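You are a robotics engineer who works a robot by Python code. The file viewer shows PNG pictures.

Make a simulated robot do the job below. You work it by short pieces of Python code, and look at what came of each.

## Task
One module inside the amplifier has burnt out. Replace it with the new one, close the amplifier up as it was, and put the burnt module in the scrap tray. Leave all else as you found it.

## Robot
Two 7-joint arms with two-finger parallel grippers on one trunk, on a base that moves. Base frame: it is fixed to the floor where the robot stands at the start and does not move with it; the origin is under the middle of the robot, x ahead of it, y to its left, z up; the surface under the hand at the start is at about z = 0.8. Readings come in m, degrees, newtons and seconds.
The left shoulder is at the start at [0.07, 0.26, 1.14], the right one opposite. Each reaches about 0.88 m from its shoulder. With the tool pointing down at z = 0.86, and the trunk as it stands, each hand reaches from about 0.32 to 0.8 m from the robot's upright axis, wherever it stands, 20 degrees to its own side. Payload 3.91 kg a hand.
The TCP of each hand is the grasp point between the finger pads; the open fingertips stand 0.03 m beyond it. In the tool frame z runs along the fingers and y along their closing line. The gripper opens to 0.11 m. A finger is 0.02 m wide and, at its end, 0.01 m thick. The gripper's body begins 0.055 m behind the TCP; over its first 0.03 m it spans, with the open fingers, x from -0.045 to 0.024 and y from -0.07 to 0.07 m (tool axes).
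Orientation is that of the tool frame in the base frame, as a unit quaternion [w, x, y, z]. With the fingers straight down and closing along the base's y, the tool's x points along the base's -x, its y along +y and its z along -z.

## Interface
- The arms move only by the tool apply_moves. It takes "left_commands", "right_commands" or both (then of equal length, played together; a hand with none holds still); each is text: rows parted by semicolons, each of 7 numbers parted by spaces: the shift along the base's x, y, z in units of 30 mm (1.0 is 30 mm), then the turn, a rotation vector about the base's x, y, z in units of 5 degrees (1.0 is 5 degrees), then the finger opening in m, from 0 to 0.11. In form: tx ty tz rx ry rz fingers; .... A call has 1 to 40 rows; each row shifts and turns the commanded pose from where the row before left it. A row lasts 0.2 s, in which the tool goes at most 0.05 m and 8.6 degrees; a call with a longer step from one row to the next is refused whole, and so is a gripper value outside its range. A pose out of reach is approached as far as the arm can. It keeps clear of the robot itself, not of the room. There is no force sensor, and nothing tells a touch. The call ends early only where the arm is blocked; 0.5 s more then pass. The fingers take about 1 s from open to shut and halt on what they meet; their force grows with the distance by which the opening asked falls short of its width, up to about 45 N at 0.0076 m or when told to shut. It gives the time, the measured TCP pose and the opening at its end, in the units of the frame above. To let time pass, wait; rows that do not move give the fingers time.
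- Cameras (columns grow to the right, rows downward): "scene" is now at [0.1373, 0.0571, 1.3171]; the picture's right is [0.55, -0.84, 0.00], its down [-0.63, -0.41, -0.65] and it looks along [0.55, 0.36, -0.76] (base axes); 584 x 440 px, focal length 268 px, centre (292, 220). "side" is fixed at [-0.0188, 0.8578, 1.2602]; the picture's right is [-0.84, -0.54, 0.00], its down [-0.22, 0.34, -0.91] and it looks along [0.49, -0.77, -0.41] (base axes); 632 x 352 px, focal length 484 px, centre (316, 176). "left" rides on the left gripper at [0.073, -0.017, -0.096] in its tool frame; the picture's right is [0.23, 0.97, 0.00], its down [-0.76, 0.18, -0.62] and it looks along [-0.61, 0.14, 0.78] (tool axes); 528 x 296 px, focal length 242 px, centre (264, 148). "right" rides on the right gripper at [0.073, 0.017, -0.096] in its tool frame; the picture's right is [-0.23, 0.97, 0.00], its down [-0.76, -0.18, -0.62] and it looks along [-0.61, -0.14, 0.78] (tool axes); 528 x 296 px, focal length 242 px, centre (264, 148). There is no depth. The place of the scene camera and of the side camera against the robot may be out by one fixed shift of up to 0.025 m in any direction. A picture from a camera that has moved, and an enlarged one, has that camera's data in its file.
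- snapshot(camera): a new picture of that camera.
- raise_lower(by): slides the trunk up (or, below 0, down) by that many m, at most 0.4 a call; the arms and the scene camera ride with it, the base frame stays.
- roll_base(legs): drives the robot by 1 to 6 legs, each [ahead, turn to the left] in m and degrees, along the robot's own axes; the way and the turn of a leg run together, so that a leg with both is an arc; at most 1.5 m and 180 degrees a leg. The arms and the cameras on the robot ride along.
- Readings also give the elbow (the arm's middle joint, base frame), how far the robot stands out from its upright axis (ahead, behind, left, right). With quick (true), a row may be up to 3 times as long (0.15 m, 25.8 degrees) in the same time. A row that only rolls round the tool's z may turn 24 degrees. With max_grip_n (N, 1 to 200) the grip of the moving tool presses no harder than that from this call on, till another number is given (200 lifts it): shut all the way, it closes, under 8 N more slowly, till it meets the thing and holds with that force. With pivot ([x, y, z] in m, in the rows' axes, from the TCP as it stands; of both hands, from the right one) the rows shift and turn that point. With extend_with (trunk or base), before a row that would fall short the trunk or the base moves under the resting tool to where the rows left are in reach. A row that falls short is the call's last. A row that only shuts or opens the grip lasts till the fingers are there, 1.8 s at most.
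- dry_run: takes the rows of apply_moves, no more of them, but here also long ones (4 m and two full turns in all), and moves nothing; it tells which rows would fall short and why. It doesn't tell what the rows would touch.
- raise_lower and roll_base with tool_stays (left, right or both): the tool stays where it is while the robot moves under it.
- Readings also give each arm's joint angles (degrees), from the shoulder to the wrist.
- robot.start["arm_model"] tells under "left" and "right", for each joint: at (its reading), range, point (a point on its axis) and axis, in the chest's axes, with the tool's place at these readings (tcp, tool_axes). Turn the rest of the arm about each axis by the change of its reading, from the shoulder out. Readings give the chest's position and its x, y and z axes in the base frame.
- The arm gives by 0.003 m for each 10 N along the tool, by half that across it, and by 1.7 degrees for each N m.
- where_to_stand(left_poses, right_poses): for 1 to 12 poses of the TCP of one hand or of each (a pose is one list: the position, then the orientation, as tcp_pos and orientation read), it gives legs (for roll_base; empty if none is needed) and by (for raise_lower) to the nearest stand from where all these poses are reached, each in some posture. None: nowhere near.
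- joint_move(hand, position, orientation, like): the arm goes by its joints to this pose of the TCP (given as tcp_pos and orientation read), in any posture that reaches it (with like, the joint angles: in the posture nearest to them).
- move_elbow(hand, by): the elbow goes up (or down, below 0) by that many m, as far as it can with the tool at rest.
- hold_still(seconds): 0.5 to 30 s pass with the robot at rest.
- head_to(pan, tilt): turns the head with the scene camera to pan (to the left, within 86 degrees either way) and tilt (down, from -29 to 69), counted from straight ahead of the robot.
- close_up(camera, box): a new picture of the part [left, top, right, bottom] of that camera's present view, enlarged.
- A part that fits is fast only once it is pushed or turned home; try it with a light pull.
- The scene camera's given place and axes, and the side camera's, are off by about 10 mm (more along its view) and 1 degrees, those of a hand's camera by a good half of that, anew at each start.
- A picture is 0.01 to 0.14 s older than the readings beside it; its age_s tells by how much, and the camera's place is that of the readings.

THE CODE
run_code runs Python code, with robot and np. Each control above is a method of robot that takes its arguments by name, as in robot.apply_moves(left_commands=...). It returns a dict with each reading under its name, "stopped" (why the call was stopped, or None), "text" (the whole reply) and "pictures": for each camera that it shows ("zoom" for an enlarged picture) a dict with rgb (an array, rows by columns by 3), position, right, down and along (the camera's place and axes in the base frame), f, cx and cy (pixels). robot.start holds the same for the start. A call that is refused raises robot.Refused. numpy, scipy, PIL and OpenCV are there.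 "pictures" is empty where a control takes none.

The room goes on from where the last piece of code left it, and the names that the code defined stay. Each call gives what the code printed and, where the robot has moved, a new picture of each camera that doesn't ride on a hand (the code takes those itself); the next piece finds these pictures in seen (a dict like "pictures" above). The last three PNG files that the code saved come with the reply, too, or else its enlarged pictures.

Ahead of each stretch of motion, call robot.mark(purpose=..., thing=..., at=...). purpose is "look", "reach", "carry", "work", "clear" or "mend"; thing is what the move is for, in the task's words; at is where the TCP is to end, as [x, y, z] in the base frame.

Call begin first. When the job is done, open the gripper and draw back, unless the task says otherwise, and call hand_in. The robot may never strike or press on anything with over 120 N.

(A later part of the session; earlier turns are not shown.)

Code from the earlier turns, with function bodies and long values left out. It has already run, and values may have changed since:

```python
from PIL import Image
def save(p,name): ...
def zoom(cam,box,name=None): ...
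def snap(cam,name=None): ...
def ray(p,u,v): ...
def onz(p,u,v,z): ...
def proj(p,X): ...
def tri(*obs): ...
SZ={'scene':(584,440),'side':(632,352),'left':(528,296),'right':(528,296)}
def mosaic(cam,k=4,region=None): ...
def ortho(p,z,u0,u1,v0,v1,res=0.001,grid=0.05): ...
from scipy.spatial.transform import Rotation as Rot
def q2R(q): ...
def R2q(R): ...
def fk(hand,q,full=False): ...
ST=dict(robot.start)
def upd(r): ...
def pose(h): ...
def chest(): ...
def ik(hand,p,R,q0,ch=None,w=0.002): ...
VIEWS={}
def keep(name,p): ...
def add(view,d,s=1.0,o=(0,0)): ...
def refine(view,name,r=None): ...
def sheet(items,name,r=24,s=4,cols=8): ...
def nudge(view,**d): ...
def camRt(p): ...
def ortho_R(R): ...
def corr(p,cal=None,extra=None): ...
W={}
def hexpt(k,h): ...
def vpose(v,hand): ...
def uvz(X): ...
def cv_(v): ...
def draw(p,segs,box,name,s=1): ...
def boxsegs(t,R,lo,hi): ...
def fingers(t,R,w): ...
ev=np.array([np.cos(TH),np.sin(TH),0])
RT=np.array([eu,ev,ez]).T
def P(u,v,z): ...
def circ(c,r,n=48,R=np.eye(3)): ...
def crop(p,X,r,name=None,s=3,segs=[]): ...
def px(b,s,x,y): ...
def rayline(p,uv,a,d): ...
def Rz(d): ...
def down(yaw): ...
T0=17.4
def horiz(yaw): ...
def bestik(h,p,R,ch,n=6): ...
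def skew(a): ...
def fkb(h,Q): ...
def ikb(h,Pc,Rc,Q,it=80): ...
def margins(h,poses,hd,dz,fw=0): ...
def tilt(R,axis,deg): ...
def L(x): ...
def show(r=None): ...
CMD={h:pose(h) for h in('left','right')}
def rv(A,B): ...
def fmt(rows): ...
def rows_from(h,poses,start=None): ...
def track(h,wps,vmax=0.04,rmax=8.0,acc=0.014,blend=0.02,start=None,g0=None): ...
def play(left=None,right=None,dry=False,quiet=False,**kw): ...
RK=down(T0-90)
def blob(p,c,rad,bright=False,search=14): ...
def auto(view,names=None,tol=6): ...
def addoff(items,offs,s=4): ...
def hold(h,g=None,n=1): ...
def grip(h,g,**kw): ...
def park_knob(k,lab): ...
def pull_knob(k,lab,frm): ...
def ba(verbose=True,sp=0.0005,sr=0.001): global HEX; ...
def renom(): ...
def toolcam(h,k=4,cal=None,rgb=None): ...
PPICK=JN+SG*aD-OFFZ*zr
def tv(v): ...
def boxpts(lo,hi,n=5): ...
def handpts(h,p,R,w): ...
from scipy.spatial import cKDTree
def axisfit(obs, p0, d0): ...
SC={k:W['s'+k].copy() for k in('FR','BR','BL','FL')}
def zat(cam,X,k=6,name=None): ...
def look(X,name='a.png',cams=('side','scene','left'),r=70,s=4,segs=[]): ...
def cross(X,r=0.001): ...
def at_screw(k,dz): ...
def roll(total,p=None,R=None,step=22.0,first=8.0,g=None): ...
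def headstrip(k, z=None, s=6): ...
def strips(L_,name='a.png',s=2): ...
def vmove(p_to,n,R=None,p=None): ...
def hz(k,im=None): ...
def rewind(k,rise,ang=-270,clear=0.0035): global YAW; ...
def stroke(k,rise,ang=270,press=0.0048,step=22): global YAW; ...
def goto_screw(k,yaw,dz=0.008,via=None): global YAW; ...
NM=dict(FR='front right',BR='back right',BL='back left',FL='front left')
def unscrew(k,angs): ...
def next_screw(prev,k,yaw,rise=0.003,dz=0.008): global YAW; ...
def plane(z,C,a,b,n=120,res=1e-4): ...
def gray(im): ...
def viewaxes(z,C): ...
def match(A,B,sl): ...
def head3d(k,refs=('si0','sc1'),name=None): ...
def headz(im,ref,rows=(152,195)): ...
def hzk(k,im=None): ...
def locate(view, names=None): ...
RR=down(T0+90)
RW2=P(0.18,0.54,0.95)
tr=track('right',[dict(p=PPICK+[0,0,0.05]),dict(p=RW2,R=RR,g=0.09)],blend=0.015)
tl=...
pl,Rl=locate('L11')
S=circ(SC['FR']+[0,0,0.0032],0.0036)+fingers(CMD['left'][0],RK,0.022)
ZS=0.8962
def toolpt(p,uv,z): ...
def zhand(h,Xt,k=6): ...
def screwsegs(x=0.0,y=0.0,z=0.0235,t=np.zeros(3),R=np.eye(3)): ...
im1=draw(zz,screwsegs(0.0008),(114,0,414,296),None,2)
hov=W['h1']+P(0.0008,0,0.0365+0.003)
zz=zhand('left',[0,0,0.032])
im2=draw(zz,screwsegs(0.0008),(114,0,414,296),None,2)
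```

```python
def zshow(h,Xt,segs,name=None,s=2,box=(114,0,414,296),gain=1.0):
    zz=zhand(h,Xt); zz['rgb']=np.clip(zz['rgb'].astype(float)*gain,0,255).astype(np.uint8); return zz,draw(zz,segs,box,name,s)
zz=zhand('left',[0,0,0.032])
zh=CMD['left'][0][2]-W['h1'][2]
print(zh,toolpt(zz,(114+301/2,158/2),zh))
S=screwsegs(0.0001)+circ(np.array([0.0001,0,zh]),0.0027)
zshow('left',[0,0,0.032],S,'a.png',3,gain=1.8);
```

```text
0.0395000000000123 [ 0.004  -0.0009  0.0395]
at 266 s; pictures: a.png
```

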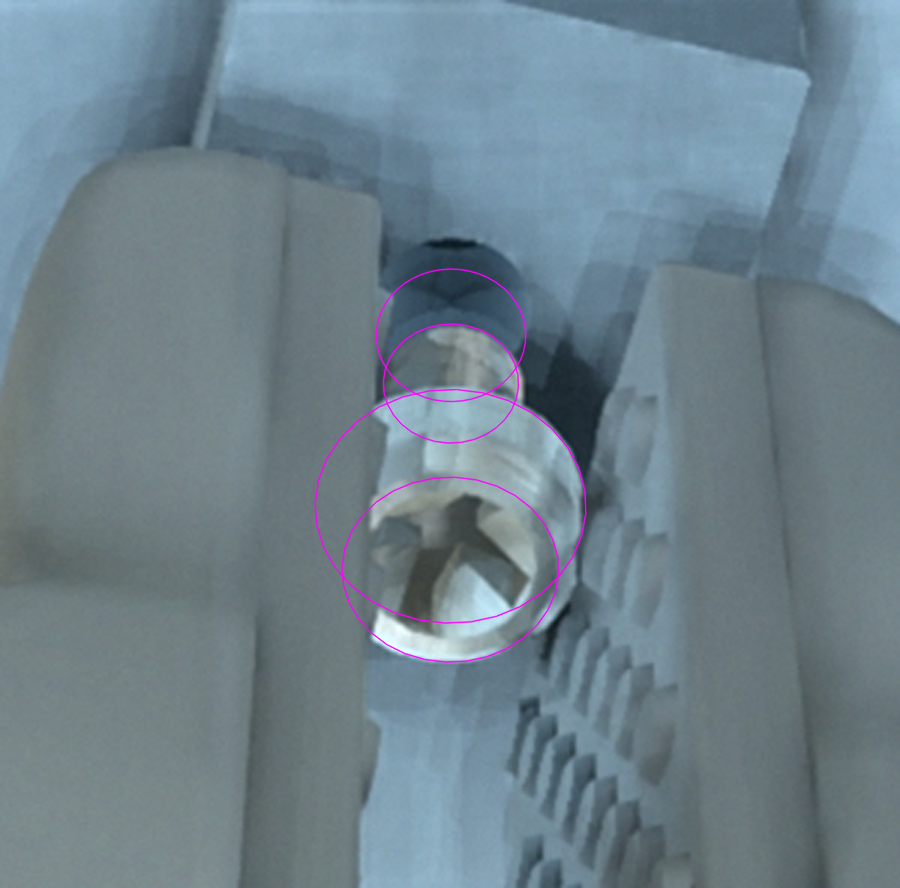

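```python
ZR=0.8467
tgt=np.r_[(hov+P(-0.0011,0,0))[:2],ZR]
play(left=track('left',[dict(p=np.r_[tgt[:2],hov[2]-0.001],v=0.003),dict(p=tgt,v=0.003)],blend=0))
_,i1=zshow('left',[0,0,0.03],screwsegs(0.0001),gain=1.6)
robot.mark(purpose='clear',thing='front right cover screw',at=L(tgt+[0,0,0.07]))
grip('left',0.022)
_,i2=zshow('left',[0,0,0.03],screwsegs(0.0001),gain=1.6)
Image.fromarray(np.hstack([i1,i2])).save('a.png')
```

```text
left 3 rows; uvz [-0.0973  0.4595  0.8466] err mm [-0.4  0.1 -0.1] deg [-0.16  0.02  0.1 ] w 0.0081 q [108.8, 3.2, -124.6, 106.2, -53.1, 9.6, 96.0] t 267.0
left 1 rows; uvz [-0.0975  0.4598  0.8463] err mm [-0.6  0.3 -0.4] deg [-0.25 -0.04  0.1 ] w 0.0219 q [109.2, 2.8, -125.5, 106.2, -52.0, 9.8, 96.2] t 267.8
at 268 s; pictures: scene, side, a.png
```

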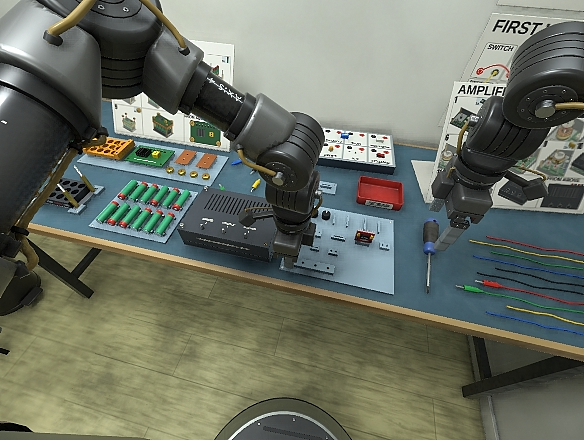

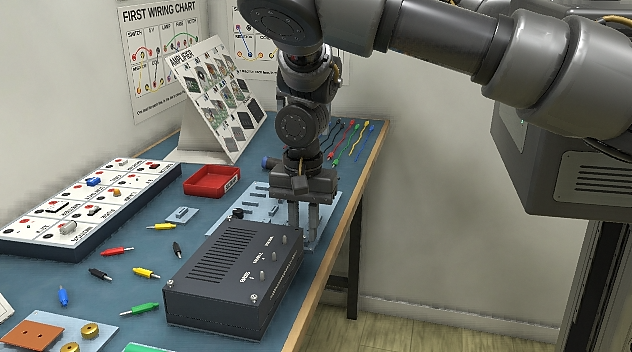

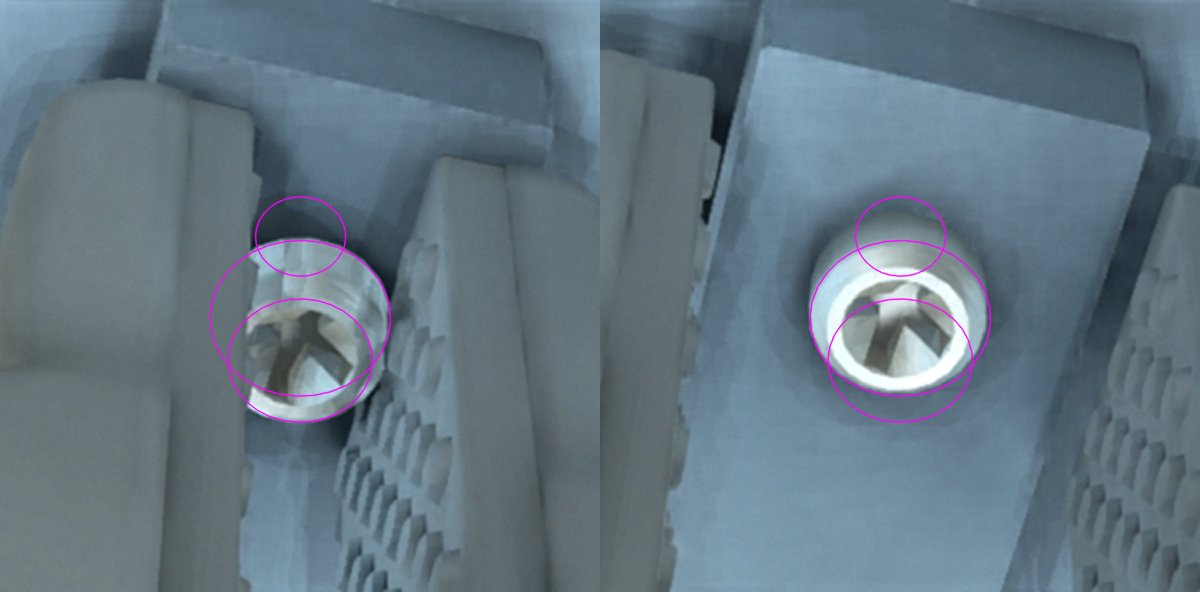

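```python
HOLE=dict(FR='h1',BR='h2',BL='h3',FL='h4')
def xy(X,z): return np.array([X[0],X[1],z])
def fetch_screw(k):
    robot.mark(purpose='reach',thing='%s cover screw'%NM[k],at=L(xy(SC[k],ZS)))
    zt=0.925 if k[1]=='L' else 0.918
    play(left=track('left',[dict(p=xy(CMD['left'][0],zt)),dict(p=xy(SC[k],zt)),dict(p=xy(SC[k],ZS+0.008)),dict(p=xy(SC[k],ZS),v=0.006)],blend=0.012))
    grip('left',0.0,max_grip_n=12)
    assert 0.007<ST['left_grip_width']<0.0095
    _,i1=zshow('left',[0,0,0.032],screwsegs(0.0001),gain=1.6)
    h=W[HOLE[k]]+P(-0.0002,0,0); hov=h+[0,0,0.0395]
    robot.mark(purpose='carry',thing='%s cover screw: into the screw rack'%NM[k],at=L(xy(h,ZR)))
    zt=0.928 if k[1]=='L' else 0.918
    t=track('left',[dict(p=xy(SC[k],ZS+0.011),v=0.006),dict(p=xy(SC[k],zt)),dict(p=xy(h,zt)),dict(p=hov,v=0.025)],blend=0.009)
    play(left=t)
    _,i2=zshow('left',[0,0,0.032],screwsegs(0.0001)+circ(np.array([0.0001,0,0.0395]),0.0027),gain=1.6)
    Image.fromarray(np.hstack([i1,i2])).save('a.png')
def drop_screw(k,du,dv):
    c=CMD['left'][0]; tgt=xy(c+P(du,dv,0),ZR)
    play(left=track('left',[dict(p=xy(tgt,c[2]-0.001),v=0.003),dict(p=tgt,v=0.003)],blend=0))
    _,i1=zshow('left',[0,0,0.03],screwsegs(0.0001),gain=1.6)
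    robot.mark(purpose='clear',thing='%s cover screw'%NM[k],at=L(tgt+[0,0,0.07]))
    grip('left',0.022); RACK[k]=tgt
    _,i2=zshow('left',[0,0,0.03],screwsegs(0.0001),gain=1.6)
    Image.fromarray(np.hstack([i1,i2])).save('b.png')
RACK={'FR':tgt.copy()}
fetch_screw('BR')
```

```text
left 9 rows; uvz [-0.1515  0.5792  0.8963] err mm [-0.1  2.2  0.1] deg [-0.35 -0.11  0.1 ] w 0.0219 q [110.5, 5.3, -127.2, 81.1, -58.0, 25.6, 72.0] t 270.1
left 1 rows; uvz [-0.1511  0.579   0.8966] err mm [0.4 1.9 0.4] deg [-0.51 -0.09  0.1 ] w 0.0084 q [110.5, 5.2, -127.2, 81.0, -58.0, 25.8, 71.9] t 271.4
left 11 rows; uvz [-0.0687  0.4597  0.8542] err mm [ 0.1  0.2 -1. ] deg [-0.32  0.05  0.1 ] w 0.0084 q [107.0, 1.0, -119.2, 103.2, -58.3, 10.5, 96.4] t 274.1
at 274 s; pictures: scene, side, a.png
```

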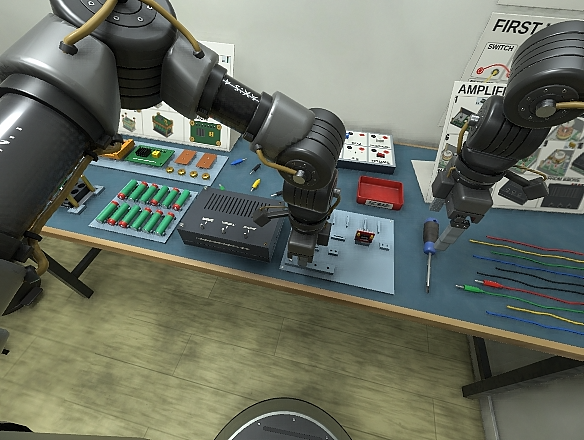

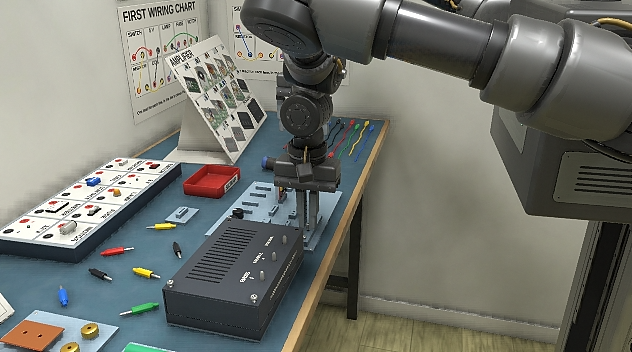

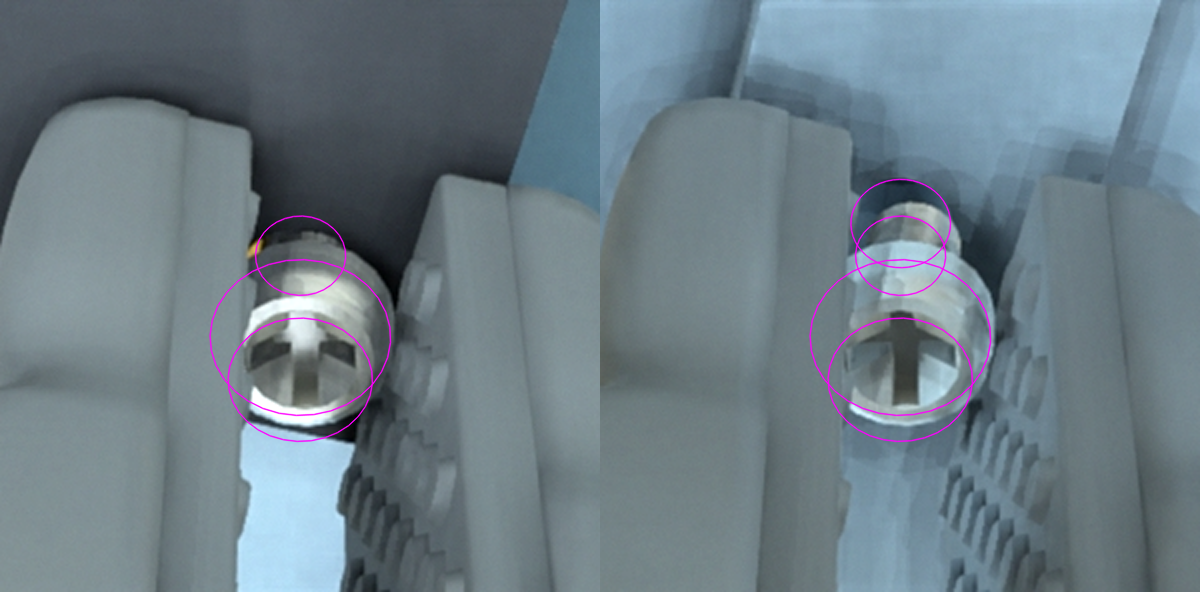

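```python
zz,_=zshow('left',[0,0,0.032],[],'a.png',4,box=(164,50,364,250),gain=1.7)
def zp(zz,x,y,z,s=4,box=(164,50)): return toolpt(zz,(box[0]+(x+.5)/s,box[1]+(y+.5)/s),z)
keep('Ls3',mosaic('left',4,(132,74,396,222)))
Image.fromarray(VIEWS['Ls3']['rgb'][296:888,700:1400]).resize((1050,888)).save('b.png')
Image.fromarray(np.hstack([plane(z,SC['BR']-[0,0,0.004],*viewaxes(z,SC['BR']),150) for z in(cv_('si0'),zat('side',SC['BR']))])).resize((1204,602)).save('c.png')
```

```text
at 274 s; pictures: a.png, b.png, c.png
```

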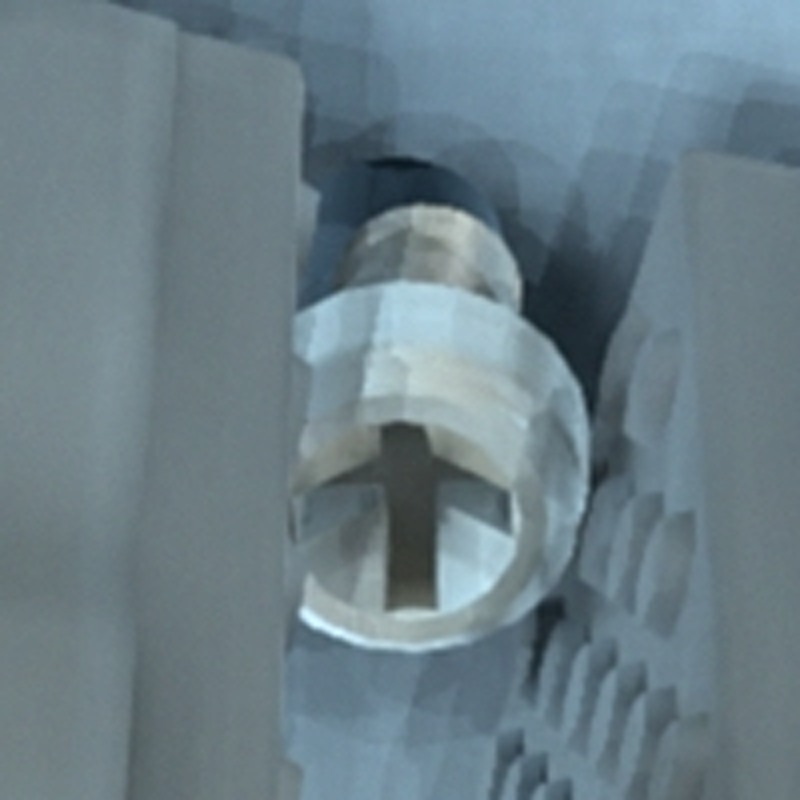

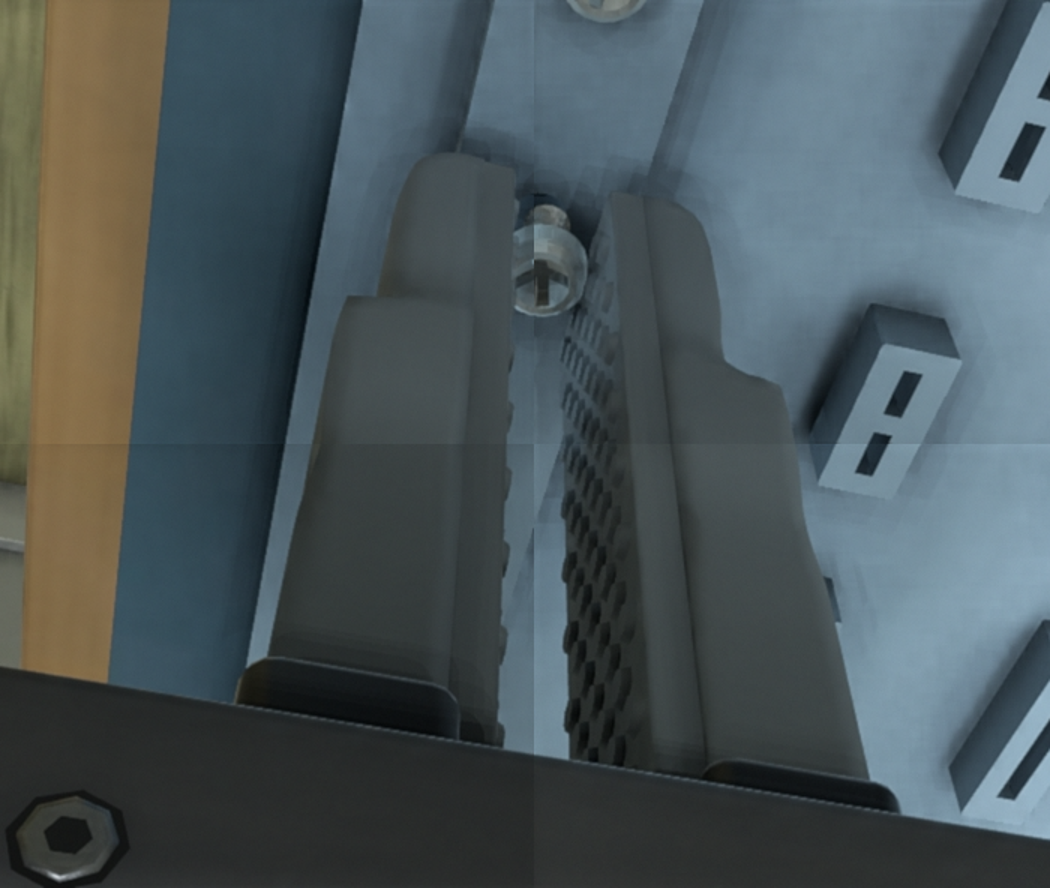

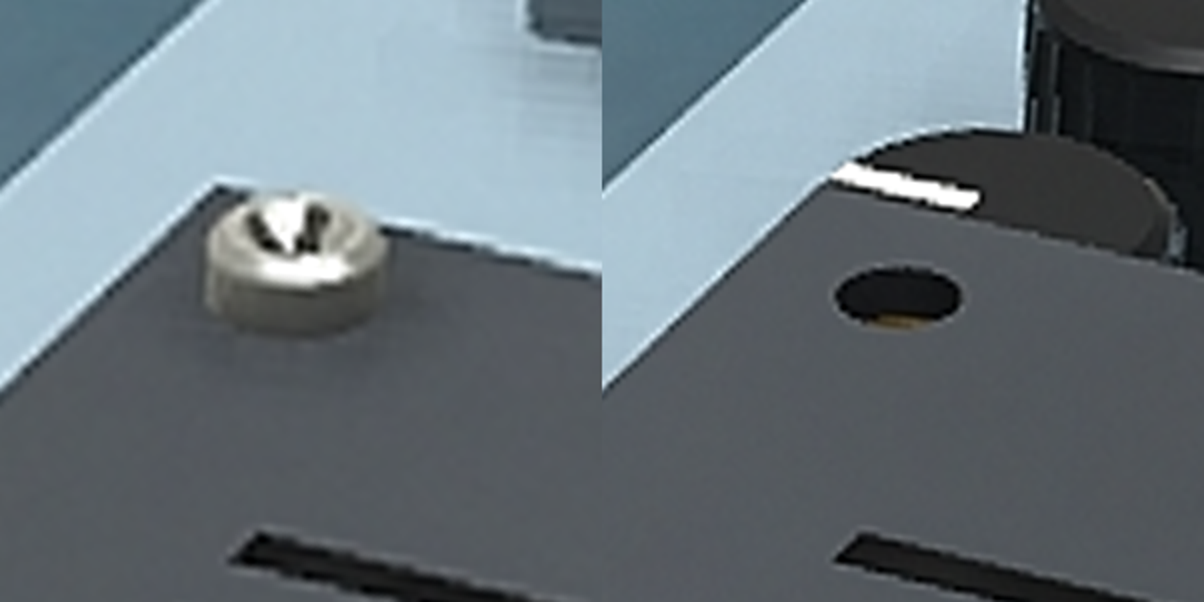

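```python
def offs(zz,tip_xy,hole_xy,ztip=0.0362,zhole=0.039):
    d=zp(zz,*hole_xy,zhole)-zp(zz,*tip_xy,ztip); w=uvz(CMD['left'][1]@np.array([d[0],d[1],0])); print('shift uv mm',w*1000); return w[0],w[1]
du,dv=offs(zz,(430,284),(403,244))
drop_screw('BR',du,dv)
fetch_screw('BL')
zz,_=zshow('left',[0,0,0.032],[],'c.png',4,box=(164,50,364,250),gain=1.7)
```

```text
shift uv mm [ 0.5024 -0.6192  0.    ]
left 3 rows; uvz [-0.0679  0.4601  0.8459] err mm [ 0.4  1.3 -0.8] deg [-0.48  0.07  0.1 ] w 0.0084 q [105.9, 0.7, -119.6, 102.9, -58.1, 9.7, 96.3] t 275.0
left 1 rows; uvz [-0.0686  0.4592  0.8476] err mm [-0.3  0.4  0.9] deg [-0.48  0.07  0.1 ] w 0.0224 q [106.0, 0.7, -119.6, 102.8, -58.1, 9.8, 96.3] t 275.8
left 14 rows; uvz [-0.3441  0.5786  0.8969] err mm [-1.   1.4  0.7] deg [-0.09 -0.07  0.1 ] w 0.0224 q [109.8, 27.1, -127.3, 81.6, -64.7, 21.5, 49.1] t 279.0
left 1 rows; uvz [-0.3429  0.5767  0.8956] err mm [ 0.2 -0.4 -0.6] deg [-0.25 -0.04  0.1 ] w 0.0081 q [109.7, 27.0, -127.3, 81.5, -64.9, 21.6, 49.1] t 280.4
left 16 rows; uvz [-0.041   0.4606  0.854 ] err mm [-0.2  1.2 -1.2] deg [-0.25 -0.04  0.1 ] w 0.0081 q [102.4, -1.3, -112.5, 99.0, -65.7, 9.1, 95.3] t 284.0
at 284 s; pictures: scene, side, b.png, a.png, c.png
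```

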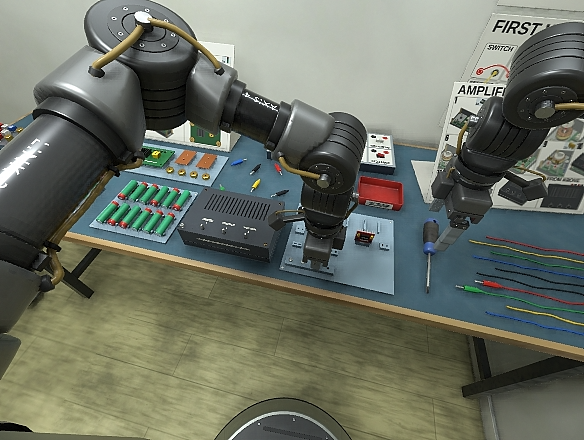

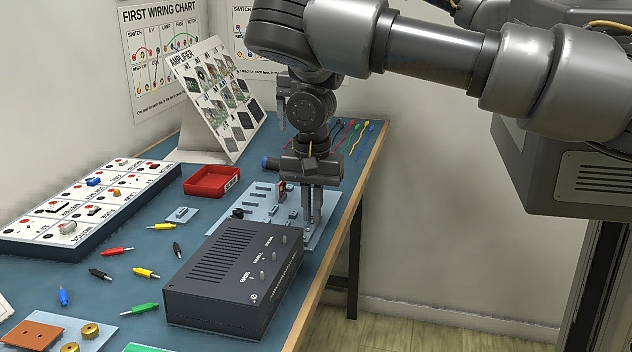

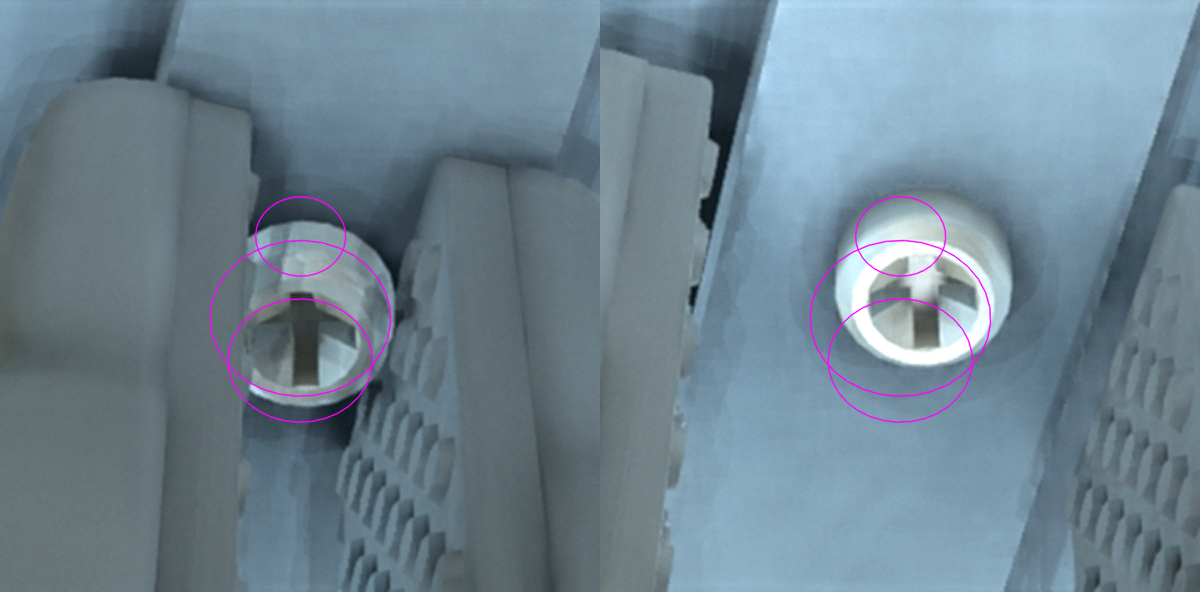

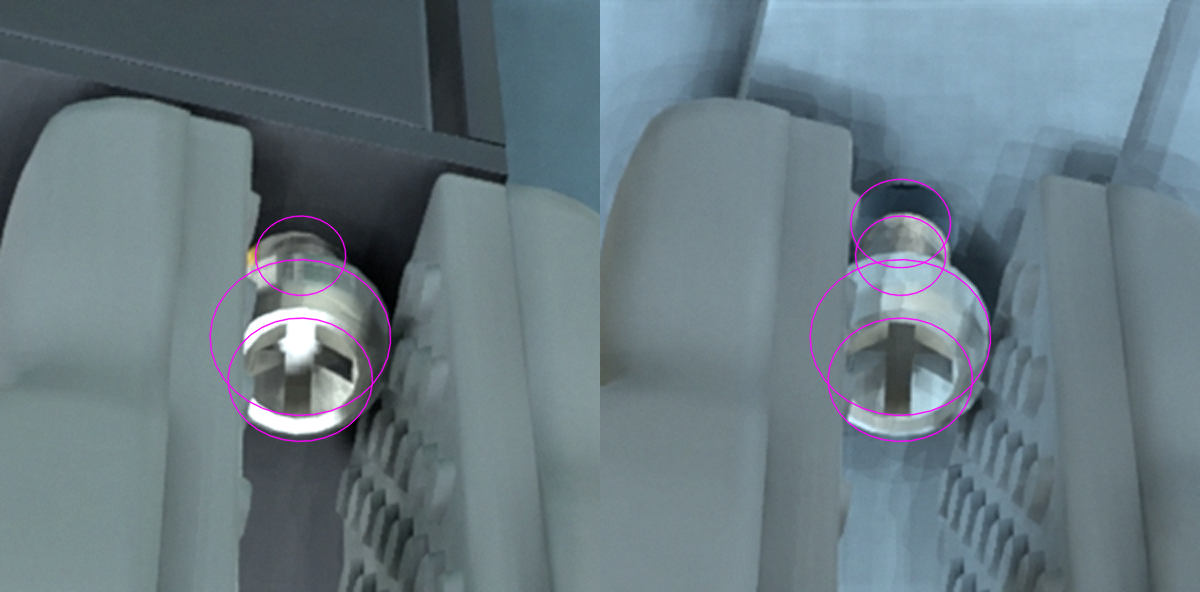

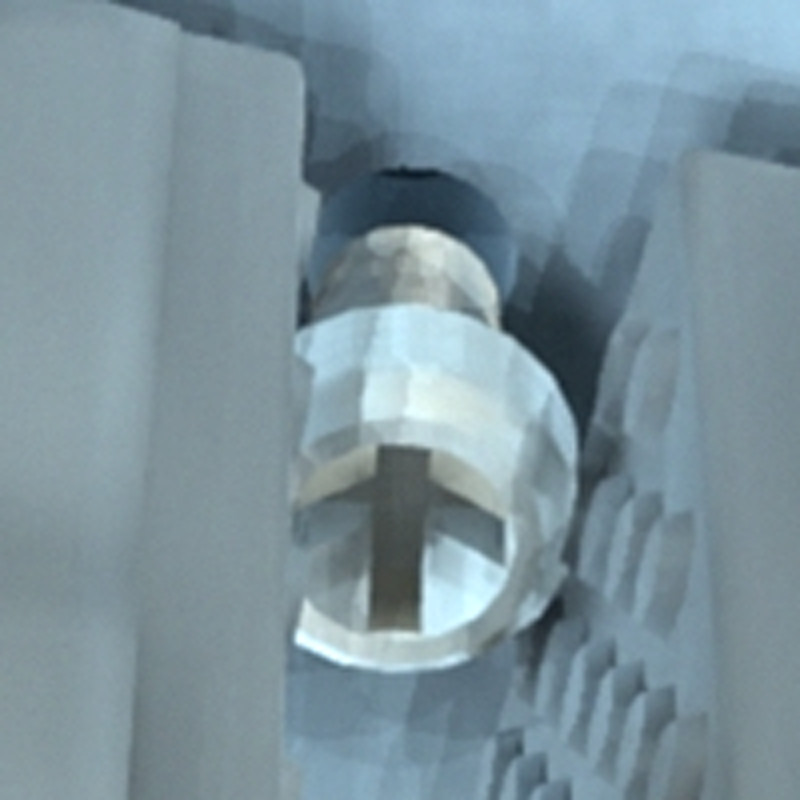

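```python
du,dv=offs(zz,(408,307),(408,255))
drop_screw('BL',du,dv)
fetch_screw('FL')
zz,_=zshow('left',[0,0,0.032],[],'c.png',4,box=(164,50,364,250),gain=1.7)
```

```text
shift uv mm [-0.0172 -0.0057 -0.    ]
left 3 rows; uvz [-0.0413  0.4611  0.846 ] err mm [-0.4  1.6 -0.7] deg [-0.25 -0.04  0.1 ] w 0.0081 q [101.5, -1.5, -113.0, 98.4, -65.3, 8.3, 95.0] t 285.1
left 1 rows; uvz [-0.0404  0.4602  0.8477] err mm [0.4 0.7 1. ] deg [-0.25 -0.04  0.1 ] w 0.0223 q [101.6, -1.5, -112.9, 98.4, -65.4, 8.4, 94.9] t 285.6
left 14 rows; uvz [-0.3422  0.457   0.8945] err mm [ 1.   1.6 -1.7] deg [-0.25 -0.04  0.1 ] w 0.0223 q [112.4, 41.3, -121.0, 113.9, -69.1, 9.2, 65.4] t 288.8
left 1 rows; uvz [-0.3425  0.4555  0.8953] err mm [ 0.7  0.  -0.9] deg [-0.18 -0.14  0.1 ] w 0.0082 q [112.4, 41.3, -120.9, 114.0, -69.1, 9.3, 65.4] t 290.2
left 16 rows; uvz [-0.0106  0.4603  0.8537] err mm [ 2.3  0.9 -1.5] deg [-0.25 -0.04  0.1 ] w 0.0082 q [102.8, -5.7, -112.8, 95.0, -64.9, 10.9, 96.2] t 293.8
at 294 s; pictures: scene, side, b.png, a.png, c.png
```

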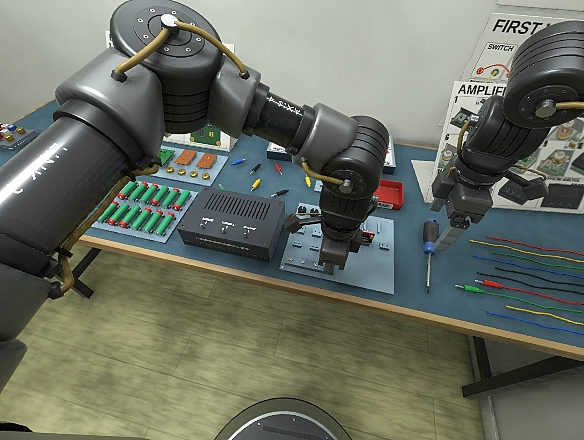

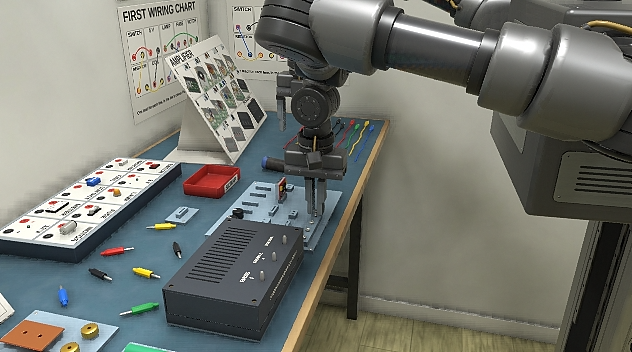

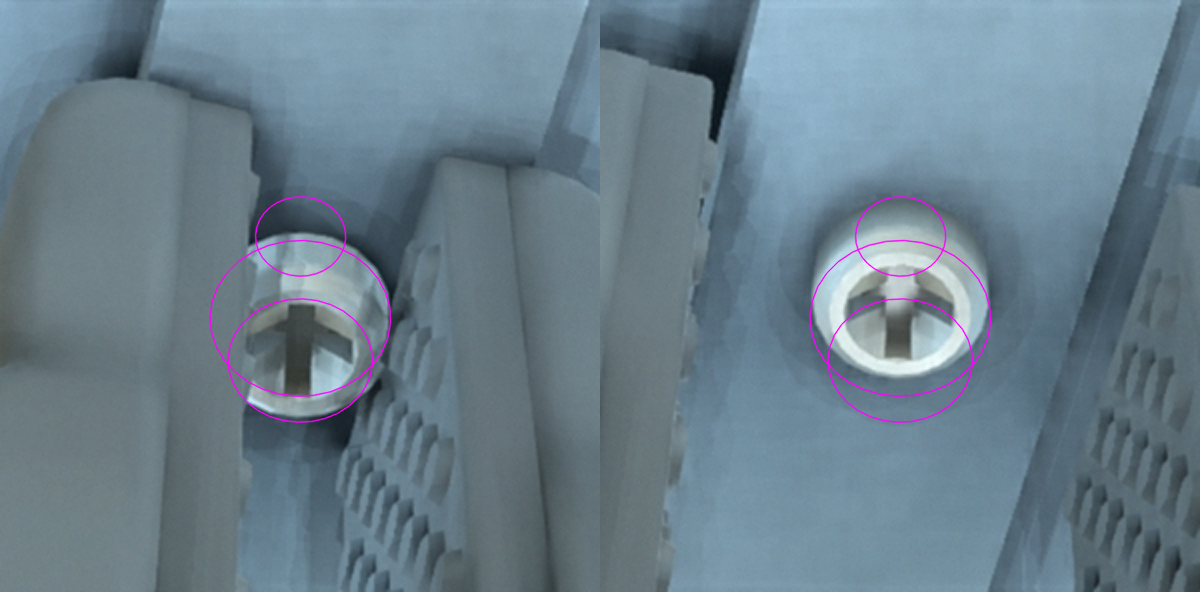

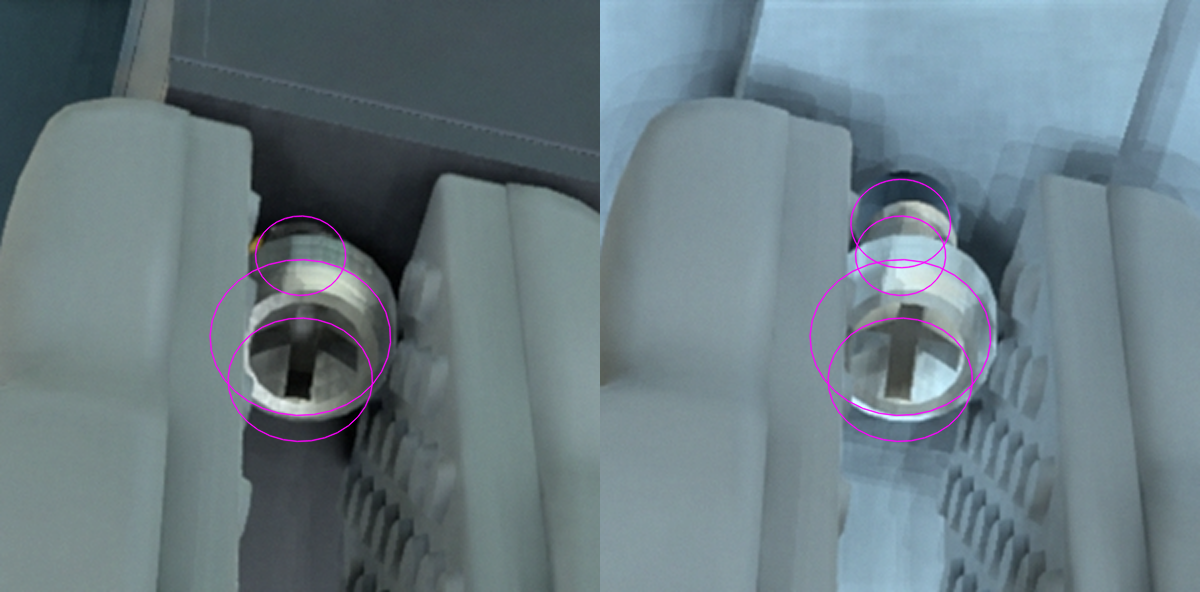

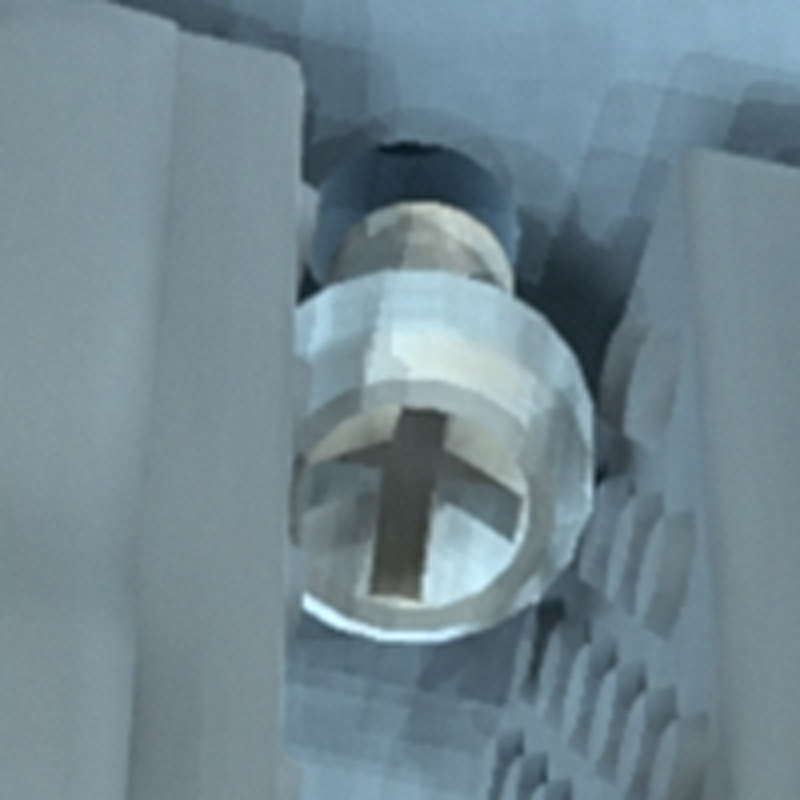

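```python
du,dv=offs(zz,(421,283),(415,228))
drop_screw('FL',du,dv)
AC=np.mean([uvz(SC[k]) for k in SC],0)[:2]; print(AC)
ZT=0.8648
C0=P(AC[0],AC[1],ZT)            # centre of the cover's top, closed
def covhands(C,Rc,gap,dv=-0.008,dz=0.003):
    # TCP poses of both hands for a cover pose; gap<0 squeezes
    return ((C+Rc@P(-0.115-gap,dv,dz),Rc@RK),(C+Rc@P(0.115+gap,dv,dz),Rc@RR))
I3=np.eye(3)
(pl,Rl),(pr,Rr)=covhands(C0,I3,0.005)
tl=track('left',[dict(p=xy(CMD['left'][0],0.93)),dict(p=xy(pl,0.93),g=0.09),dict(p=pl+[0,0,0.015]),dict(p=pl,v=0.012)],blend=0.014)
tr=track('right',[dict(p=xy(pr,0.94)),dict(p=pr+[0,0,0.015]),dict(p=pr,v=0.012)],blend=0.02,vmax=0.03)
tr=hold('right',n=3)+tr
n=max(len(tl),len(tr)); tl+=tl[-1:]*(n-len(tl)); tr+=tr[-1:]*(n-len(tr))
print([round(cKDTree(handpts('left',*a)).query(handpts('right',*b))[0].min(),3) for a,b in zip(tl,tr)])
RPK=Rot.from_rotvec(np.radians(1.5)*ev).as_matrix()
CP=P(0.137,0.462,0.8427+0.0003)
way=[C0+[0,0,0.066],xy(CP,ZT+0.066),CP]
el=[];er=[]
for Cq in way:
    a,b=covhands(Cq,I3,-0.003); el.append(a+(0.09,)); er.append(b+(0.09,))
play(left=tl+el,right=tr+er,dry=True);
```

```text
shift uv mm [-0.0739 -0.1811 -0.    ]
left 3 rows; uvz [-0.0119  0.4612  0.8478] err mm [1.1 1.9 1.1] deg [-0.25 -0.04  0.1 ] w 0.0082 q [102.0, -5.7, -113.3, 94.8, -64.6, 10.2, 95.9] t 294.7
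left 1 rows; uvz [-0.0118  0.4615  0.8476] err mm [1.1 2.2 0.9] deg [-0.25 -0.04  0.1 ] w 0.0223 q [101.9, -5.7, -113.3, 94.7, -64.6, 10.2, 95.8] t 295.3
[-0.2474  0.5162]
[np.float64(0.103), np.float64(0.103), np.float64(0.103), np.float64(0.117), np.float64(0.131), np.float64(0.14), np.float64(0.149), np.float64(0.158), np.float64(0.167), np.float64(0.176), np.float64(0.185), np.float64(0.193), np.float64(0.186), np.float64(0.159), np.float64(0.15), np.float64(0.15), np.float64(0.15), np.float64(0.15)]
21 rows: every row is in reach
at 295 s; pictures: scene, side, b.png
```

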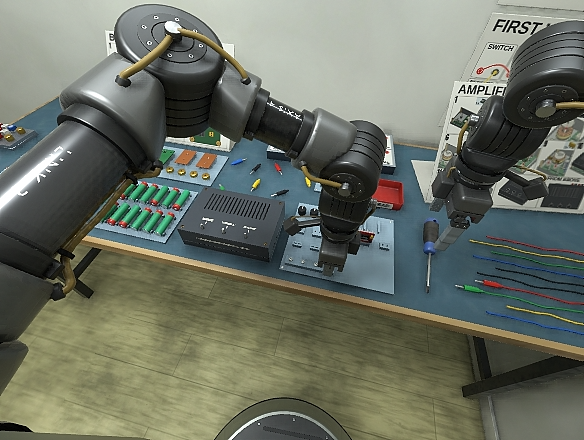

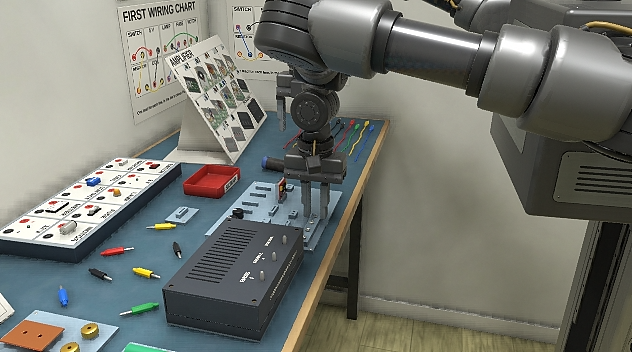

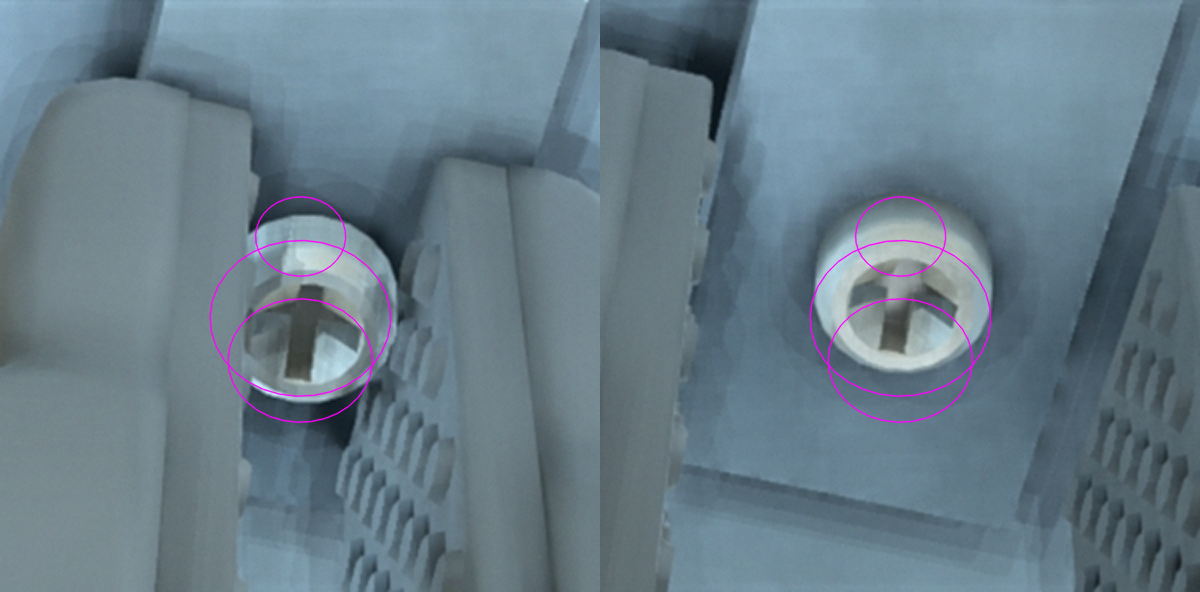

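```python
robot.mark(purpose='reach',thing='amplifier cover, one hand at each end wall',at=L(pl))
play(left=tl,right=tr)
keep('Lc0',mosaic('left',4,(0,0,528,222))); keep('Rc0',mosaic('right',4,(0,0,528,222)))
def coversegs(C,Rc):
    S=boxsegs(C,Rc@RT,(-.105,-.07,-.04),(.105,.07,0))
    for a in(-1,1):
        for b in(-1,1): S+=circ(C+Rc@P(a*.0958,b*.0609,0),0.0031,24,Rc)
    for a in(-1,0,1): S+=circ(C+Rc@P(a*.05,-.055,0),0.004,24,Rc)
    return S
def cmdview(v):
    p=VIEWS[v]; h=p['cam']; tc=toolcam(h,p['k'],None,p['rgb']); t,R=p.get('cmd',CMD[h]); p['cmd']=(t,R); q=dict(tc)
    q['position']=t+R@tc['position']
    for a in('right','down','along'): q[a]=R@tc[a]
    return q
draw(cmdview('Lc0'),coversegs(C0,I3),(300,0,1800,888),'a.png',1); draw(cmdview('Rc0'),coversegs(C0,I3),(300,0,1800,888),'b.png',1);
```

```text
left 18 rows; uvz [-0.3666  0.5087  0.8681] err mm [0.8 0.5 0.3] deg [-0.39  0.14 -0.15] w 0.0902 q [108.9, 38.0, -124.8, 99.0, -65.4, 11.3, 54.3] t 299.3
right 18 rows; uvz [-0.1266  0.5073  0.8675] err mm [ 0.8 -0.9 -0.3] deg [-0.   -0.   -0.25] w 0.0898 q [102.6, -17.0, -114.9, 69.1, -66.9, 21.2, 92.5] t 299.3
at 299 s; pictures: scene, side, a.png, b.png
```

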